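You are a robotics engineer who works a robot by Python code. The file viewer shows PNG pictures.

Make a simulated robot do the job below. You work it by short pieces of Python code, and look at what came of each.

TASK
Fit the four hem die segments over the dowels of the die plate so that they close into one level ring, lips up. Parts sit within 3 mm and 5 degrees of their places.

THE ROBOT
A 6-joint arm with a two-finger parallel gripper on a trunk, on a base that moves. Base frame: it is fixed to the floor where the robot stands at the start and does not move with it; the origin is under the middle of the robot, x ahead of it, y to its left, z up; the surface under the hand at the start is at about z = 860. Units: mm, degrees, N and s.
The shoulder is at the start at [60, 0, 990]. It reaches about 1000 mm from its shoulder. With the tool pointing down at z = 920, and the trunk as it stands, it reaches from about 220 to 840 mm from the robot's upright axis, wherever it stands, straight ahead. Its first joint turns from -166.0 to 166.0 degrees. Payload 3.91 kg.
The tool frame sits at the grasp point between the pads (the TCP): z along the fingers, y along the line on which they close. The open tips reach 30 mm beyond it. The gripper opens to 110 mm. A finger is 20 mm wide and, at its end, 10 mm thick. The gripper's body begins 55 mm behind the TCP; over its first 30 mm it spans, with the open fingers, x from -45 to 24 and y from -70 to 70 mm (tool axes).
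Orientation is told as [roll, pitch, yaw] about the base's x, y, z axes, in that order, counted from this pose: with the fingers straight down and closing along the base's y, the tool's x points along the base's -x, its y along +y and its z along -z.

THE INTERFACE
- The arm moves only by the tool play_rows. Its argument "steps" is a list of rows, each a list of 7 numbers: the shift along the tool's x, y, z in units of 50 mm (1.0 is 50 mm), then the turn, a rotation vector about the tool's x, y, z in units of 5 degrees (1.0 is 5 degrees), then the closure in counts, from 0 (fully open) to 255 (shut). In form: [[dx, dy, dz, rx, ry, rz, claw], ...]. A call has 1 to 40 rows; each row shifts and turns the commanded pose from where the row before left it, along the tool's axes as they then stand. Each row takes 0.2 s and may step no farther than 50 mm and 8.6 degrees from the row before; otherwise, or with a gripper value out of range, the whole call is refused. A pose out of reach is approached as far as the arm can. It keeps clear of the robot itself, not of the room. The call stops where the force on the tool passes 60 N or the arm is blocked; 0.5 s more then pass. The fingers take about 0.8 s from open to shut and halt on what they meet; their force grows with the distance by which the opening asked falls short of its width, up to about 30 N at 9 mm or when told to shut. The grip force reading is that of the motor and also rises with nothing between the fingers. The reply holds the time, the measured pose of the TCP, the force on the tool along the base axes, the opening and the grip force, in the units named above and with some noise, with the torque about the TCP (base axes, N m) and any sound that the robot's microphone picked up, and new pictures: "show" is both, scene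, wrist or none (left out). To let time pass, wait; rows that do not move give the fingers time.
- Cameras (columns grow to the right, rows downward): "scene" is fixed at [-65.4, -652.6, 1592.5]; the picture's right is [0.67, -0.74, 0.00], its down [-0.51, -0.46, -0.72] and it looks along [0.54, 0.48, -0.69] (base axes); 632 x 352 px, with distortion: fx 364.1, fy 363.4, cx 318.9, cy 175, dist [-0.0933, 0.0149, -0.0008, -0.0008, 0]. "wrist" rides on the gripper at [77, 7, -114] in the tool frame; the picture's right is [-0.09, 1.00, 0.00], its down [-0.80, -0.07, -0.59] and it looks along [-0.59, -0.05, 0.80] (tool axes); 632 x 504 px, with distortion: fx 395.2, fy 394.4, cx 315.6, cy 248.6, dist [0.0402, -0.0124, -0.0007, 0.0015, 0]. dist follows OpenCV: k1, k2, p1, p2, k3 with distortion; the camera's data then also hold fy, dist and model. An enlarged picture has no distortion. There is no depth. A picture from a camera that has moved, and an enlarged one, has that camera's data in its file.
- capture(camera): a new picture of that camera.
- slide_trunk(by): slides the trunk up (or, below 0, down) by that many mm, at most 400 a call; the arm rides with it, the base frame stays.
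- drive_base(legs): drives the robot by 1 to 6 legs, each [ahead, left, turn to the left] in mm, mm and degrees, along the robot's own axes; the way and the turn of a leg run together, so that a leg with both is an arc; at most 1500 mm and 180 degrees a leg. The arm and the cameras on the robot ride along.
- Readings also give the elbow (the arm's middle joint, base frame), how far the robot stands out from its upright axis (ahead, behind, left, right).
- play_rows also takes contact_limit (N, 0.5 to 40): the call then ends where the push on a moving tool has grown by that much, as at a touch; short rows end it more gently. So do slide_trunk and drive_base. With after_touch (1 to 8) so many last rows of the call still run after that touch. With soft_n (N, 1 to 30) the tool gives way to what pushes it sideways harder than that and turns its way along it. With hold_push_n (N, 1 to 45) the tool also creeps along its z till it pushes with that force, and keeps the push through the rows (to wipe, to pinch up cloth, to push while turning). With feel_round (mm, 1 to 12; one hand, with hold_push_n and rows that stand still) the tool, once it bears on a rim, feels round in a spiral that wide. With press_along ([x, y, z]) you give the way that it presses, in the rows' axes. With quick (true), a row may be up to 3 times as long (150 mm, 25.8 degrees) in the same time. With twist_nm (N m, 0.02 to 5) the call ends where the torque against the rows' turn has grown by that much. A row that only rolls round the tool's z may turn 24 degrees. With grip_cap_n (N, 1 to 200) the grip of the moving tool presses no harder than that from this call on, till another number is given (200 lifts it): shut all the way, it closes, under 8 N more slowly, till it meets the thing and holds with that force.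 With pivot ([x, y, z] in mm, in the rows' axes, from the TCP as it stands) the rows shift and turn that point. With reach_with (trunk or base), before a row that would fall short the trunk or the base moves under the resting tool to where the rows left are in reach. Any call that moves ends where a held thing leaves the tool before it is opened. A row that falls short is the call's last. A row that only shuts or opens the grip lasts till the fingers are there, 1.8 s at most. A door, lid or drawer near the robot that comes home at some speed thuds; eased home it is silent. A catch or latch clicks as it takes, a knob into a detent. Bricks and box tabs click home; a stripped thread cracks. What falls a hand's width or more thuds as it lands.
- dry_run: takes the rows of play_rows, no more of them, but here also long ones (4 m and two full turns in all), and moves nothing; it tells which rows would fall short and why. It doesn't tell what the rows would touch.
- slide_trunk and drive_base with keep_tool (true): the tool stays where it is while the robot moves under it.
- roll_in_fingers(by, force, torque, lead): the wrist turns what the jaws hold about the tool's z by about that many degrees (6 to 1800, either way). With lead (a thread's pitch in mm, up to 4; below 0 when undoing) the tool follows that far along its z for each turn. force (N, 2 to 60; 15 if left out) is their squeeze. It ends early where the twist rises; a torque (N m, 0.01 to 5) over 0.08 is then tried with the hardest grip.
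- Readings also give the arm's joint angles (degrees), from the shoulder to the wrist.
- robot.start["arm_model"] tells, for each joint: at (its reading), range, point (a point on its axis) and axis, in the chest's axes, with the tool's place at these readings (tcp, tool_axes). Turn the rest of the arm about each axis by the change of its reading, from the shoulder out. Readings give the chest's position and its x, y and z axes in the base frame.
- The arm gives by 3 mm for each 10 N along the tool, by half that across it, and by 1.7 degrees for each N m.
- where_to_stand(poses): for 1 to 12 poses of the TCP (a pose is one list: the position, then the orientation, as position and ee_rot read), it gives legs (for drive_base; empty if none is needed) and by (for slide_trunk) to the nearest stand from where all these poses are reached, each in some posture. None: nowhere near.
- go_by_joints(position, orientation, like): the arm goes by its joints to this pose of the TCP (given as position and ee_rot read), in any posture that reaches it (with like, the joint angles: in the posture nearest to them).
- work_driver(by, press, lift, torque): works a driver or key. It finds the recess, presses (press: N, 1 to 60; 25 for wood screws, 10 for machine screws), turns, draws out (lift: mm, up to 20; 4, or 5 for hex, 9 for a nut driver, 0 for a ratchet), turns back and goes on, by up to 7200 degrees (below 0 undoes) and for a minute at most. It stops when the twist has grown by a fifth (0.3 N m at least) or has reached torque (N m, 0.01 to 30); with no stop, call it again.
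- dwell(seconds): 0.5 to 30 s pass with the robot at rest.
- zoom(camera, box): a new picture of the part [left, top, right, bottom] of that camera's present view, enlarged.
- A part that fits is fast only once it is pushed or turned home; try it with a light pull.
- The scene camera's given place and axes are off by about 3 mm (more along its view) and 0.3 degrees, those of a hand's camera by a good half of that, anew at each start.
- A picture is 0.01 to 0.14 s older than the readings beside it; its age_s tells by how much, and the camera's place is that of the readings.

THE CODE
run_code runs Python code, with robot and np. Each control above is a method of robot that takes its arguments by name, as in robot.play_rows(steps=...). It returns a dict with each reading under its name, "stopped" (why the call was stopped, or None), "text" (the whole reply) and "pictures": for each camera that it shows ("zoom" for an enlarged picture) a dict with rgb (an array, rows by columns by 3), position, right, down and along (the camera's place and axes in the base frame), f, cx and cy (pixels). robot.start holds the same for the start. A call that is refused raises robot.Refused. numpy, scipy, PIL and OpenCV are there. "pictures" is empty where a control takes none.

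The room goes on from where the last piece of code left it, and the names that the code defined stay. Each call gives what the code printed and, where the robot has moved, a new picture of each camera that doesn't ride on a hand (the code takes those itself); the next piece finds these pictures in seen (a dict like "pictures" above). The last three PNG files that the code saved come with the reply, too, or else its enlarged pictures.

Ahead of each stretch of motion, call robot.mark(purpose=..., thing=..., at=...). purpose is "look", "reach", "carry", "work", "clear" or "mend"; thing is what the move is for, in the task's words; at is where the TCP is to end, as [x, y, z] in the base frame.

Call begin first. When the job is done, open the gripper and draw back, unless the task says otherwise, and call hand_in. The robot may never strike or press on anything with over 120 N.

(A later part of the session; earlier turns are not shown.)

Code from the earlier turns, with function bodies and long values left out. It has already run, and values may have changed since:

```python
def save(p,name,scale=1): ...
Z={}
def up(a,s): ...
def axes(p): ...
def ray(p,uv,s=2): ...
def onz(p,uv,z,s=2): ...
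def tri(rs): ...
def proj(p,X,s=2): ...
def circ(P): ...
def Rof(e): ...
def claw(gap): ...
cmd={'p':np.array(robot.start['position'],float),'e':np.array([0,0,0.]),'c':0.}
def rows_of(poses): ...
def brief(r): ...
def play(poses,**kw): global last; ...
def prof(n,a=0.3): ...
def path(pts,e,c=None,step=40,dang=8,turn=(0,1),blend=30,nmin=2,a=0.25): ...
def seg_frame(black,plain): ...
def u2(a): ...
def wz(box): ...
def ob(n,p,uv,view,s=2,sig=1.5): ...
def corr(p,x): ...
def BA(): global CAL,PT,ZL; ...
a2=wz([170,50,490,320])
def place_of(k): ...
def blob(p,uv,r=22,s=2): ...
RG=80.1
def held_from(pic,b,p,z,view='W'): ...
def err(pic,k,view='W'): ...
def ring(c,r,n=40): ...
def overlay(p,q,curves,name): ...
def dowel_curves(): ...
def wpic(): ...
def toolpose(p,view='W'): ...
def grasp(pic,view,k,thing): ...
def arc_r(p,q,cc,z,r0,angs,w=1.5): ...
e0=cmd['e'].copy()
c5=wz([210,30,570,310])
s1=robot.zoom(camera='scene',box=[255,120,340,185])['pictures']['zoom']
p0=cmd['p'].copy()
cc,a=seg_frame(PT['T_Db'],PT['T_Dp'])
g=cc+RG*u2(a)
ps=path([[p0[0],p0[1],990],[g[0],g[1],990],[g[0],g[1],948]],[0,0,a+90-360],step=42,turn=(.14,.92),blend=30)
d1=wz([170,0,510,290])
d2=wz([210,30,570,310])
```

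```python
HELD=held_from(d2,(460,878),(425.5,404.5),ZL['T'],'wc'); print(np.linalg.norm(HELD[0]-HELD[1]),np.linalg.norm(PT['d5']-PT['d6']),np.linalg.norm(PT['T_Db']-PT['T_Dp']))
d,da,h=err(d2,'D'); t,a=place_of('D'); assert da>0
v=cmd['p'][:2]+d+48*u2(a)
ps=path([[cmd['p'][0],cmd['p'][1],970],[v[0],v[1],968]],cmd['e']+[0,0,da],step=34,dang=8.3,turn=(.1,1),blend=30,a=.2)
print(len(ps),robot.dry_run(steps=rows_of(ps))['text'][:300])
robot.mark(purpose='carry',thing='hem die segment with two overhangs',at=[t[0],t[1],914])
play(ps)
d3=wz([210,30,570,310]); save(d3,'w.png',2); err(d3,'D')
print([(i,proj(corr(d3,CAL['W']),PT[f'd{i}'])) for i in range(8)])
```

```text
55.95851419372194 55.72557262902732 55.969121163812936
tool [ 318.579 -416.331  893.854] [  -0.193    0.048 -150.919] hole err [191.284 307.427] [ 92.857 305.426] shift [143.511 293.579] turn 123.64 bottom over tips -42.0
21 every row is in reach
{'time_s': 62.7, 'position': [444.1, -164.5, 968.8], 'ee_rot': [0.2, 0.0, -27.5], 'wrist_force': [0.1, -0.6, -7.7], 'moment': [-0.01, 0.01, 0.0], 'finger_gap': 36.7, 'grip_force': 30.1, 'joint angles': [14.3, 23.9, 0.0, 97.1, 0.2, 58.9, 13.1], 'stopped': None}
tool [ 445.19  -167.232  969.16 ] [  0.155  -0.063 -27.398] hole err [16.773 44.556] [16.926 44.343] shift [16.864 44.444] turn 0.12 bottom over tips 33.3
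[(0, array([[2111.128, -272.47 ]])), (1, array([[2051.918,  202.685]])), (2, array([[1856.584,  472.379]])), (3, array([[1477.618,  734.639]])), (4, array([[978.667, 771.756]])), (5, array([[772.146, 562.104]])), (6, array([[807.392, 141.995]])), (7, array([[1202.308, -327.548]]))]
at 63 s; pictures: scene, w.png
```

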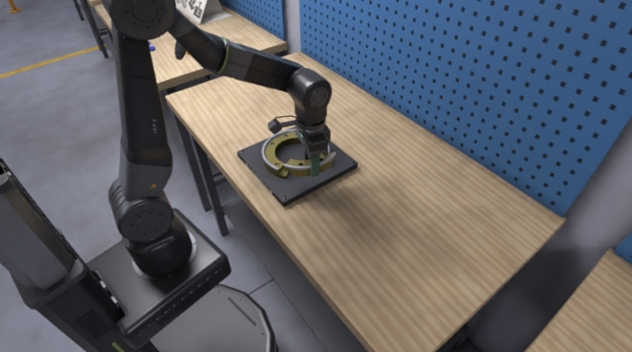

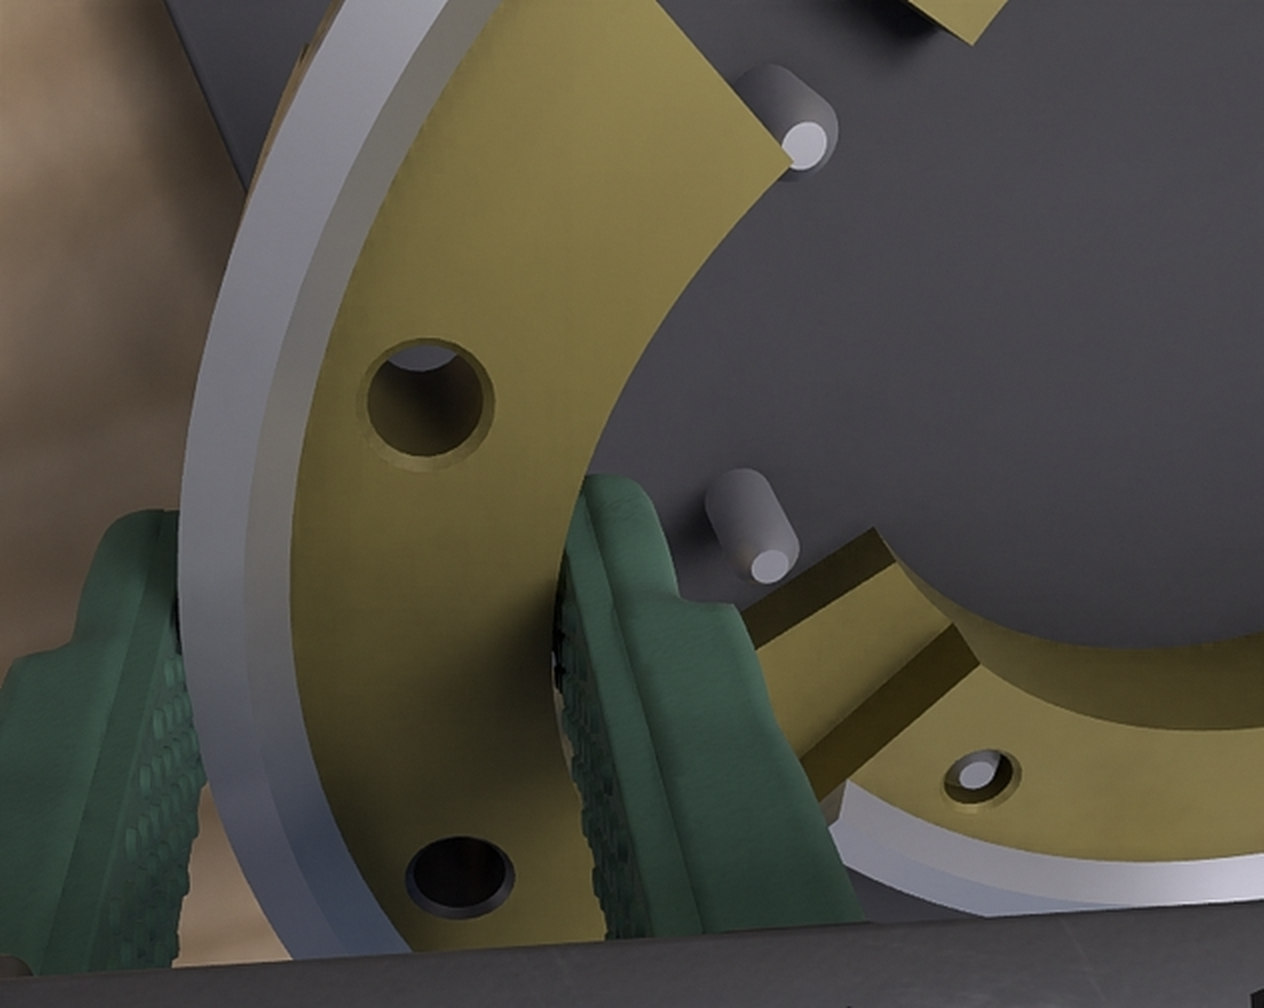

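```python
ob('d6',d3,(804,146),'wd',sig=1); ob('d5',d3,(770,566),'wd',sig=1); ob('d4',d3,(976.5,774.5),'wd',sig=1); ob('U_Ain',d3,(980,664),'wd')
BA()
HELD=held_from(d2,(460,877.3),(425.5,404),ZL['T'],'wc'); HELD=[c_*0.998 for c_ in HELD]
d,da,h=err(d3,'D','wd'); t,a=place_of('D'); d=d+0.6*u2(a)
tgt=cmd['p']+[d[0],d[1],-(h-4)]
play(path([tgt+[0,0,15],tgt],cmd['e']+[-0.15,0,da],step=16,blend=10))
d4=wz([210,30,570,310]); save(d4,'w.png',2); d,da,h=err(d4,'D','wd')
print([(i,proj(corr(d4,CAL['wd']),PT[f'd{i}'])) for i in range(8)])
s1=robot.zoom(camera='scene',box=[255,125,340,190])['pictures']['zoom']; save(s1,'s.png',2)
```

```text
cost 39.529298792443285 302 max 2.3045001741776883
{'S': array([ 0.035, -3.249,  6.032, -0.04 , -0.118,  0.021]), 'W': array([ 0.034,  0.471,  1.803, -0.226, -0.108, -0.173]), 'w0': array([-0.116,  0.474,  1.556, -0.232, -0.147, -0.191]), 'w1': array([ 0.725,  0.336,  2.057, -0.205, -0.004, -0.172]), 'w2': array([ 0.034,  0.471,  1.803, -0.226, -0.108, -0.173]), 'w3': array([-0.214,  0.35 ,  1.644, -0.219, -0.136, -0.162]), 'w5': array([ 0.458,  0.887,  1.882, -0.266, -0.075, -0.155]), 'w6': array([-0.366,  0.771,  1.843, -0.264, -0.158, -0.191]), 'w7': array([-0.095,  0.733,  1.859, -0.263, -0.131, -0.164]), 'w8': array([-0.236,  0.177,  1.862, -0.192, -0.133, -0.179]), 'w9': array([-0.269,  0.284,  1.822, -0.201, -0.154, -0.186]), 'wa': array([ 0.431,  0.647,  1.914, -0.253, -0.05 , -0.172]), 'wb': array([ 0.159,  0.023,  1.598, -0.181, -0.096, -0.172]), 'wc': array([-0.235,  0.743,  1.913, -0.266, -0.144, -0.177]), 'wd': array([ 0.163,  0.241,  1.71 , -0.192, -0.086, -0.177])}
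sd [1.248 1.697 1.432 0.079 0.07  0.054 0.264 1.059 1.43  0.075 0.068 0.057]
{'d': np.float64(903.87), 'T': np.float64(885.82), 'M': np.float64(873.65), 'B': np.float64(862.12), 'P': np.float64(881.5), 'U': np.float64(905.96)} [1.783 1.781 1.793 1.811 1.845 1.788]
tool [ 445.15  -167.237  969.194] [  0.155  -0.063 -27.398] hole err [17.27  43.997] [17.19  43.813] shift [17.256 43.896] turn 0.21 bottom over tips 33.4
{'time_s': 64.1, 'position': [460.8, -120.9, 939.2], 'ee_rot': [0.0, 0.1, -27.6], 'wrist_force': [-0.3, 0.6, -8.1], 'moment': [-0.06, 0.05, -0.02], 'finger_gap': 36.7, 'grip_force': 30.5, 'joint angles': [7.9, 26.9, 0.0, 98.9, 0.1, 54.1, 19.7], 'stopped': None}
tool [ 461.846 -122.198  939.01 ] [  0.048  -0.065 -27.545] hole err [ 0.595 -0.96 ] [ 0.449 -1.27 ] shift [ 0.567 -1.13 ] turn 0.35 bottom over tips 3.2
[(0, array([[1832.16 , -130.069]])), (1, array([[1818.011,  376.303]])), (2, array([[1630.832,  653.861]])), (3, array([[1246.491,  917.003]])), (4, array([[707.134, 953.953]])), (5, array([[446.221, 745.901]])), (6, array([[410.623, 315.292]])), (7, array([[ 779.191, -187.556]]))]
at 64 s; pictures: scene, w.png, s.png
```

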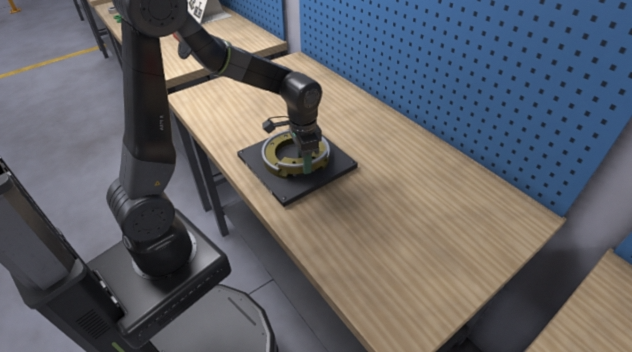

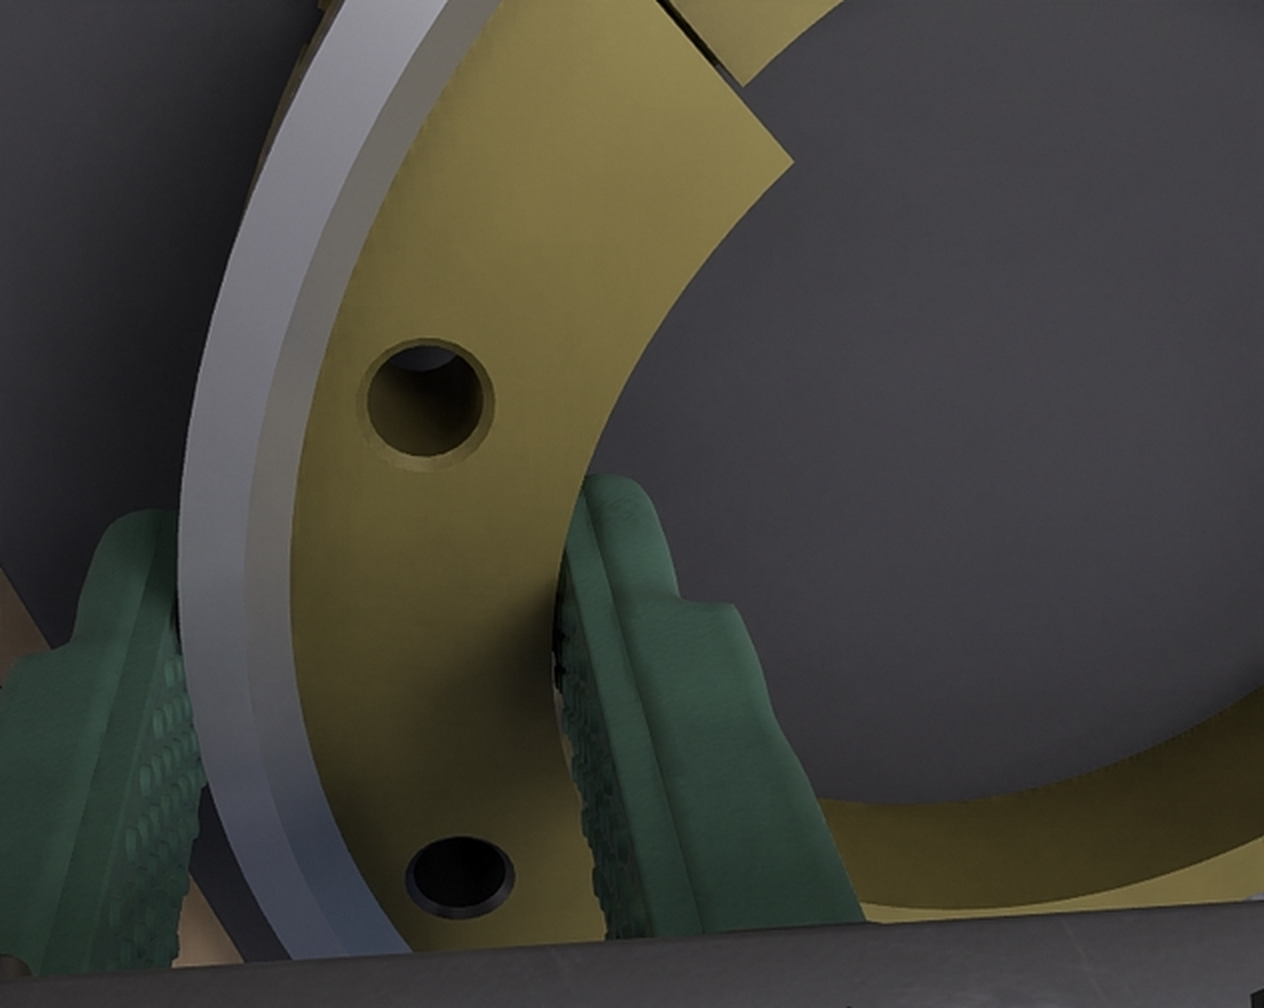

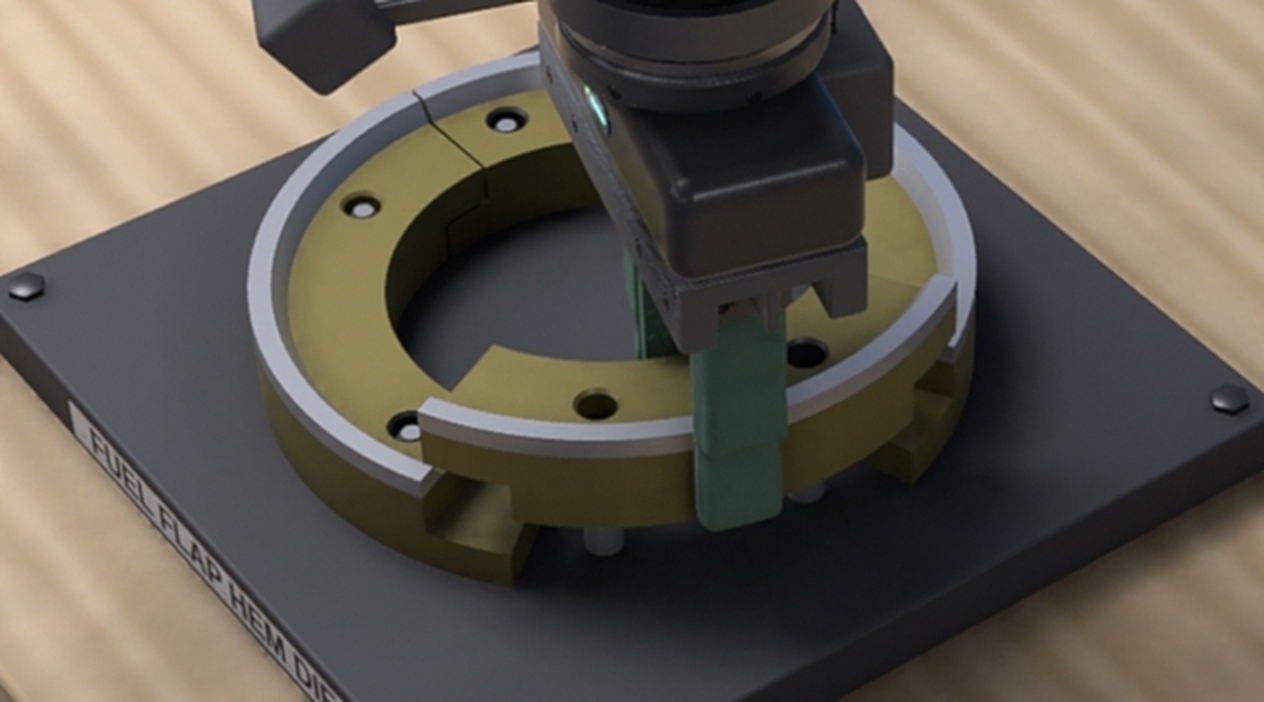

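```python
CORN=held_from(d2,(794,161),(794,161),ZL['T'],'wc')[0]*.998
q=corr(d4,CAL['wd']); Ccorn=onz(q,(744,87),ZL['U']); print('C corner - D corner',Ccorn-(q['position']+axes(q)@CORN))
dd=(d+0.4*u2(a))*.75
play(path([cmd['p']+[dd[0],dd[1],-4]],cmd['e']+[0,0,da*.8],step=3))
d5=wz([210,30,570,310]); save(d5,'w.png',2); d,da,h=err(d5,'D','wd')
print(proj(corr(d5,CAL['wd']),Ccorn))
```

```text
C corner - D corner [ -0.109   1.347 -25.149]
{'time_s': 64.9, 'position': [461.3, -122.5, 935.1], 'ee_rot': [0.1, 0.1, -27.1], 'wrist_force': [0.8, 0.9, -8.0], 'moment': [-0.03, 0.02, 0.01], 'finger_gap': 36.7, 'grip_force': 30.2, 'joint angles': [8.0, 27.4, 0.0, 99.1, 0.0, 53.6, 19.1], 'stopped': None}
tool [ 462.24  -123.87   932.779] [  0.093   0.101 -26.943] hole err [0.162 0.411] [0.282 0.622] shift [0.19  0.527] turn -0.25 bottom over tips -3.0
[[778.263  91.19 ]]
at 65 s; pictures: scene, w.png
```

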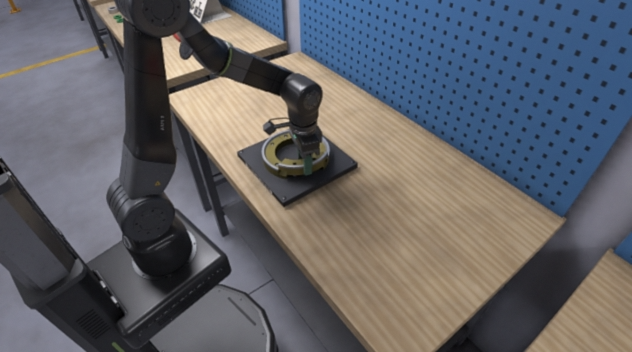

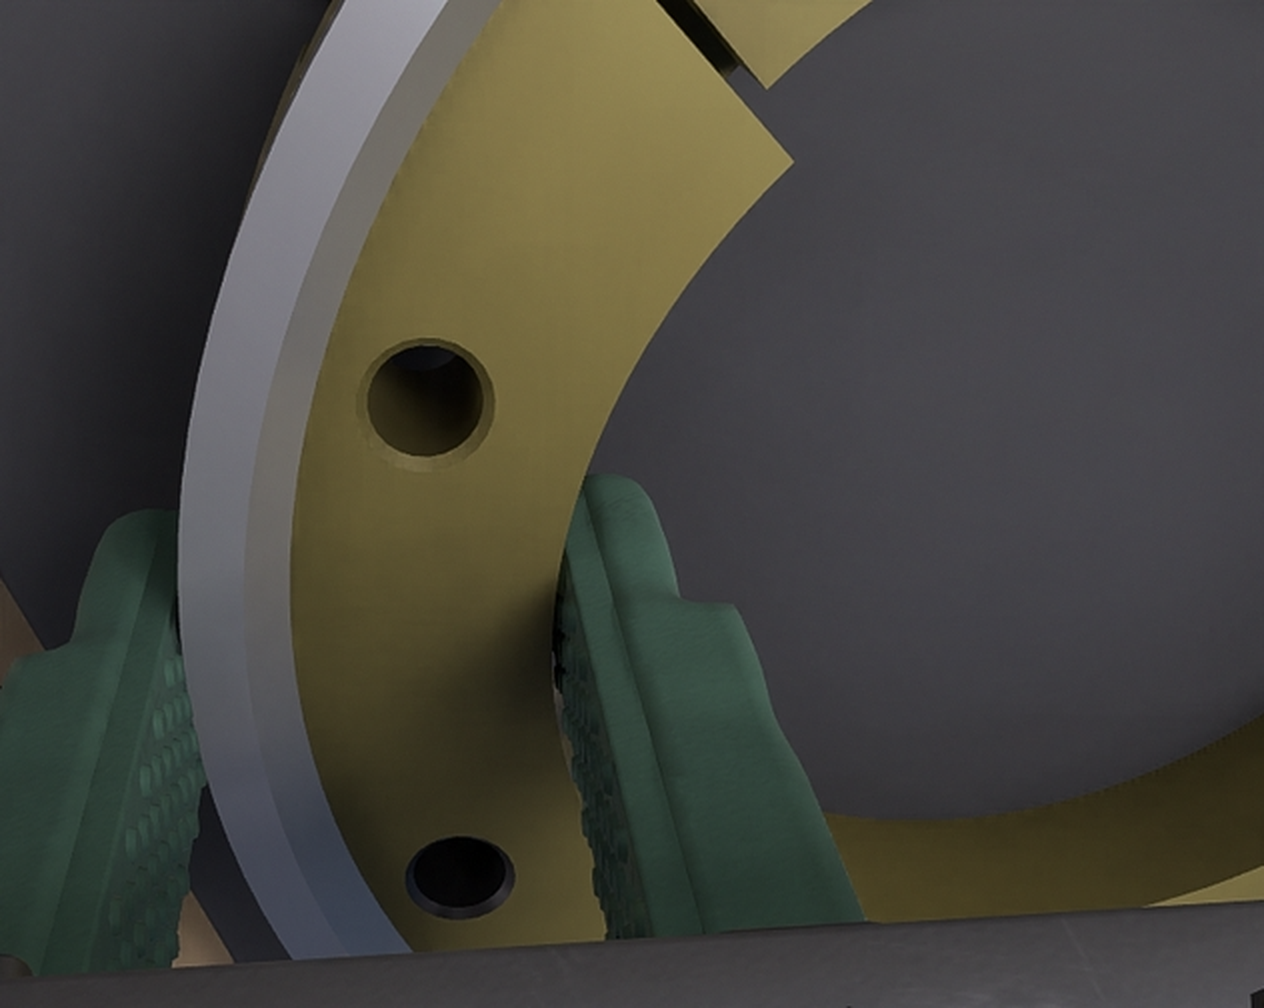

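```python
q=corr(d5,CAL['wd']); print('C corner - D corner',onz(q,(767,89),ZL['U'])-(q['position']+axes(q)@CORN))
p0=cmd['p'].copy(); e0=cmd['e'].copy()
ps=[(p0+[0,0.6,-z],e0,255) for z in (1.5,3,4.5,6,8,10,12.5,15,18,20,22,24,26,28,30)]
r=play(ps,contact_limit=17)
err(wpic(),'D','wd')
d6=wz([210,30,570,310]); save(d6,'w.png',2)
s1=robot.zoom(camera='scene',box=[255,125,340,190])['pictures']['zoom']; save(s1,'s.png',2)
```

```text
C corner - D corner [ -0.613   2.46  -19.083]
{'time_s': 68.4, 'position': [461.1, -119.4, 913.6], 'ee_rot': [0.0, 0.1, -27.1], 'wrist_force': [-2.4, 0.7, -4.6], 'moment': [-0.07, 0.04, 0.0], 'finger_gap': 36.7, 'grip_force': 29.9, 'joint angles': [7.8, 29.6, 0.0, 100.2, -0.1, 50.3, 19.3], 'stopped': "stopped in row 15: the force on the tool changed by as much as was asked; the commanded pose now lies on the row's line, as far along as the tool got"}
tool [ 461.485 -122.466  913.756] [ -0.033   0.056 -26.971] hole err [ 0.922 -0.962] [ 1.03  -0.775] shift [ 0.948 -0.859] turn -0.22 bottom over tips -22.0
at 68 s; pictures: scene, w.png, s.png
```

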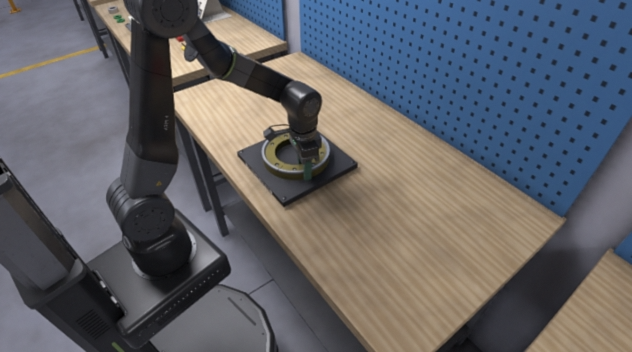

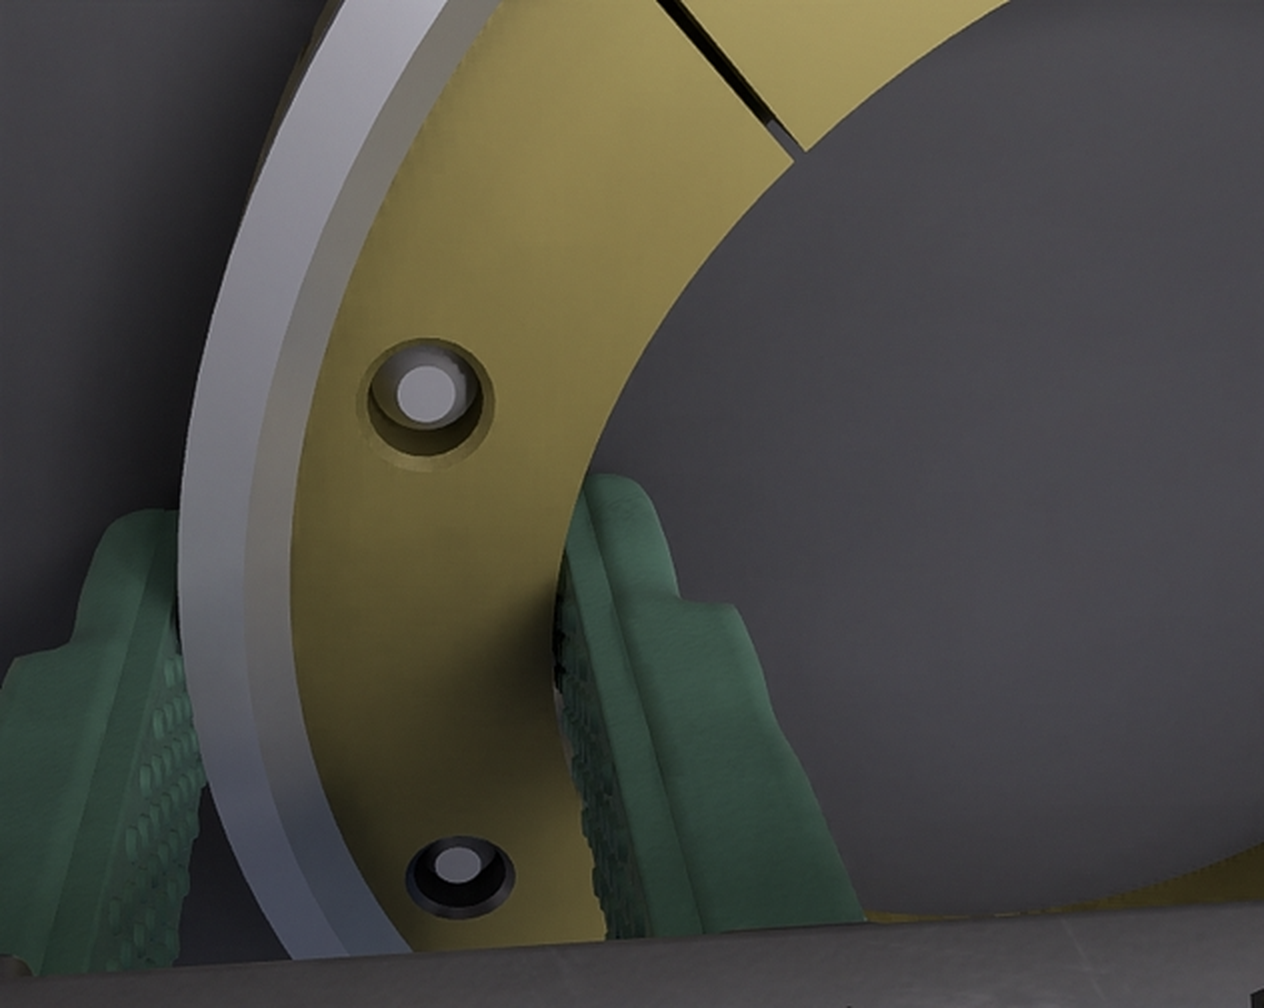

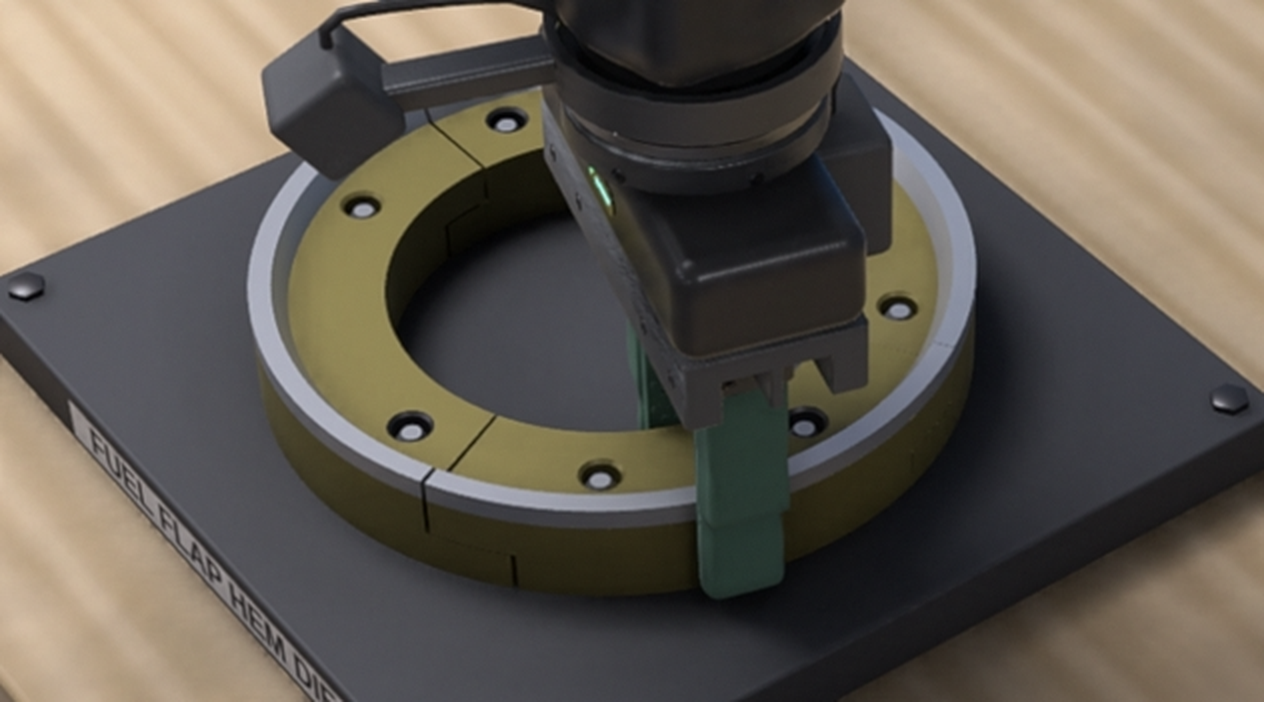

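```python
cmd['e']=e0.copy(); p0=cmd['p'].copy()
robot.mark(purpose='clear',thing='hem die ring',at=[p0[0],p0[1],1100])
ps=[(p0,cmd['e'],claw(64))]+path([[p0[0],p0[1],1100]],cmd['e'],claw(64),step=32)
ps=[(p,e,c if p[2]<965 else 0.) for p,e,c in ps]
play(ps)
s1=robot.zoom(camera='scene',box=[255,125,340,190])['pictures']['zoom']; save(s1,'s.png',2)
qs=corr(s1,CAL['S']); cc,_=circ(np.array([PT[f'd{i}'] for i in range(8)]))
print(arc_r(s1,qs,cc,ZL['U'],62,np.arange(0,360,20),2.5))
save(wpic(),'w.png',2)
```

```text
{'time_s': 72.2, 'position': [461.3, -119.7, 1098.4], 'ee_rot': [0.0, 0.1, -27.1], 'wrist_force': [0.1, 0.0, -0.1], 'moment': [-0.01, -0.02, 0.01], 'finger_gap': 110.0, 'grip_force': 0.0, 'joint angles': [7.7, 15.6, 0.0, 84.5, 0.0, 80.0, 19.5], 'stopped': None}
[61.48 62.02 61.84 61.9  61.63 62.14 62.29 61.96 61.9  61.75 61.78 61.66 61.63 61.72 61.75 61.81 61.6  61.48]
at 72 s; pictures: scene, s.png, w.png
```

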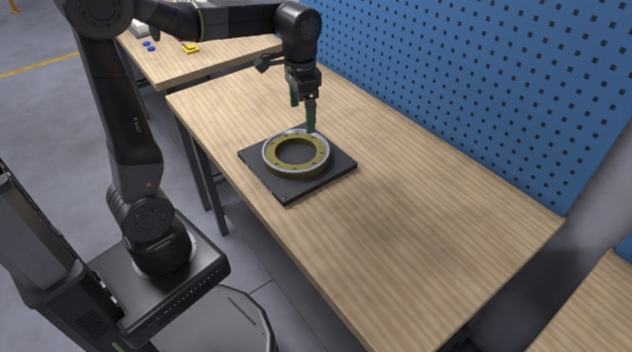

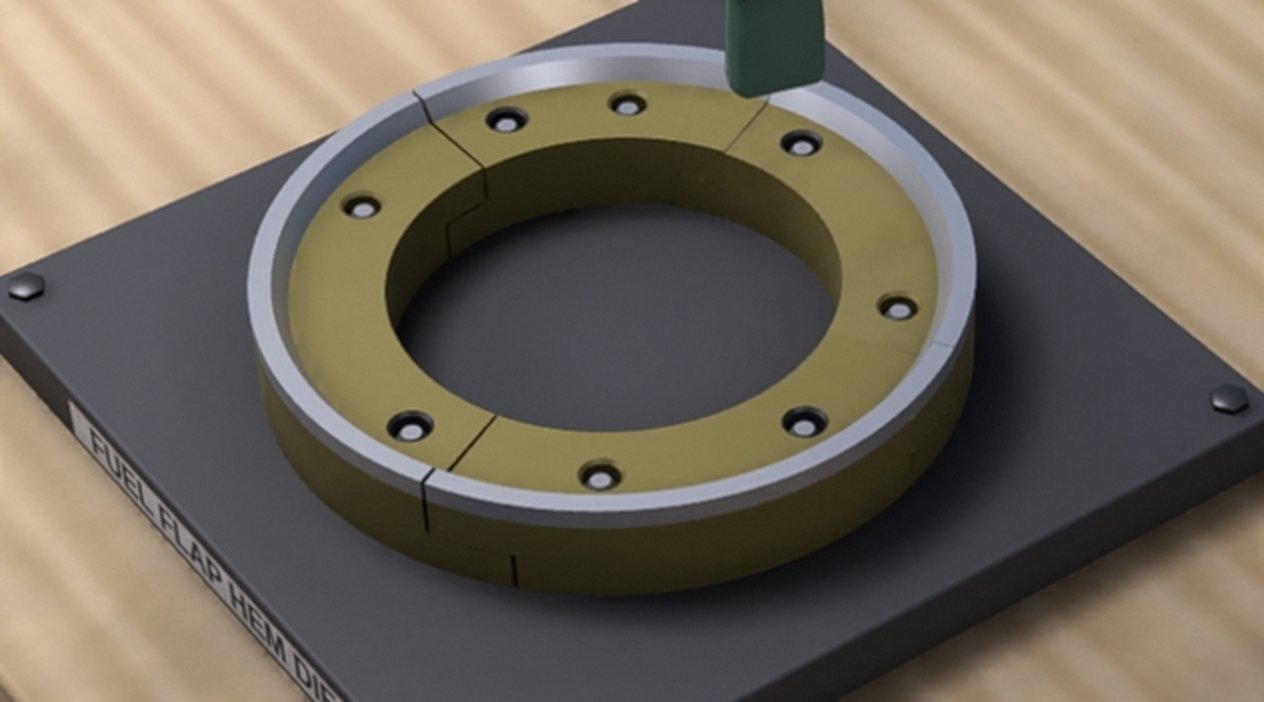

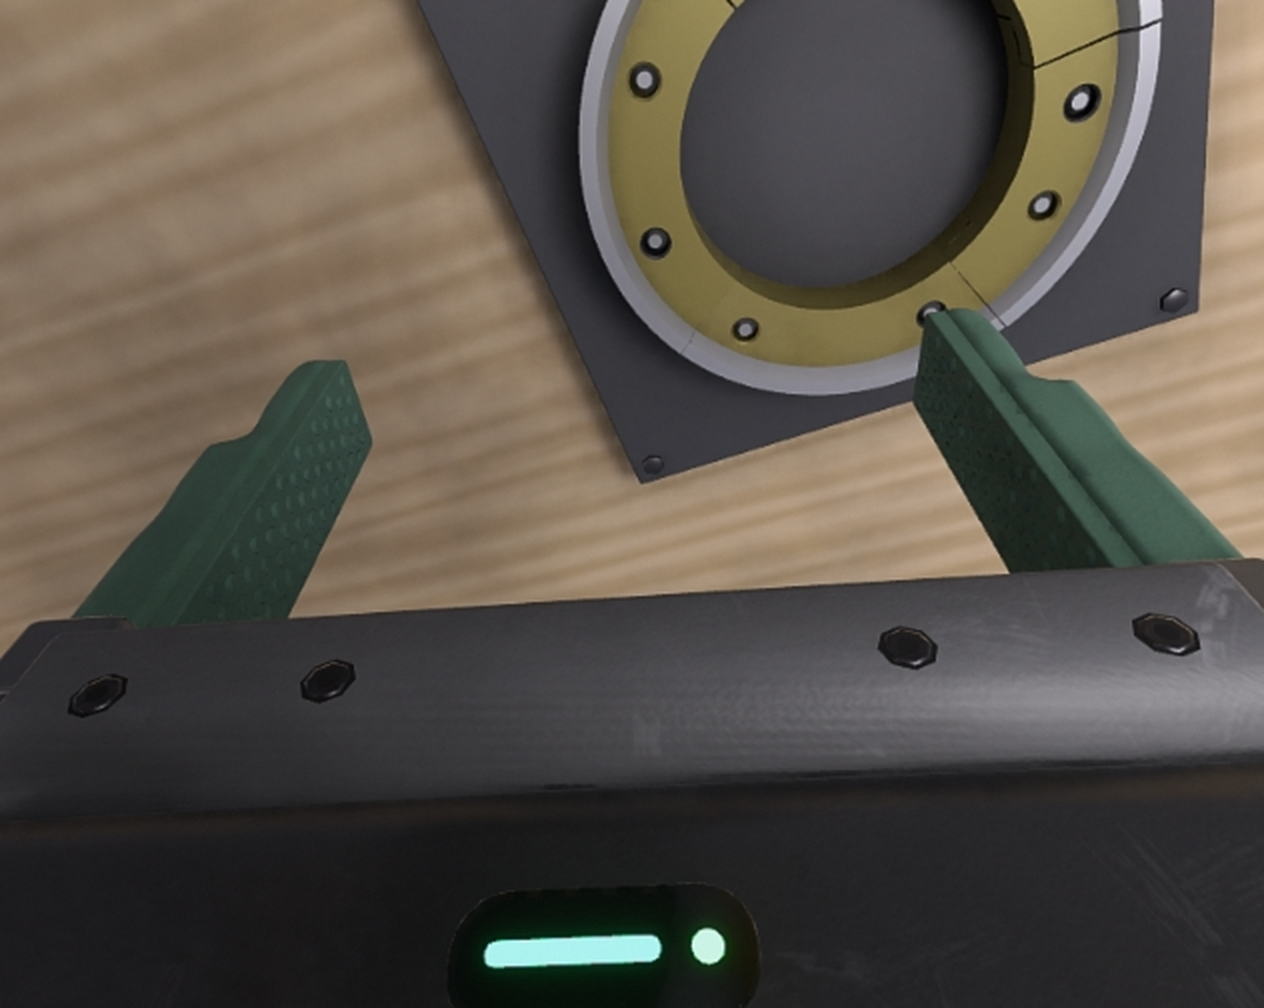

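Request:
hand_in()

```text
Handed in.
```

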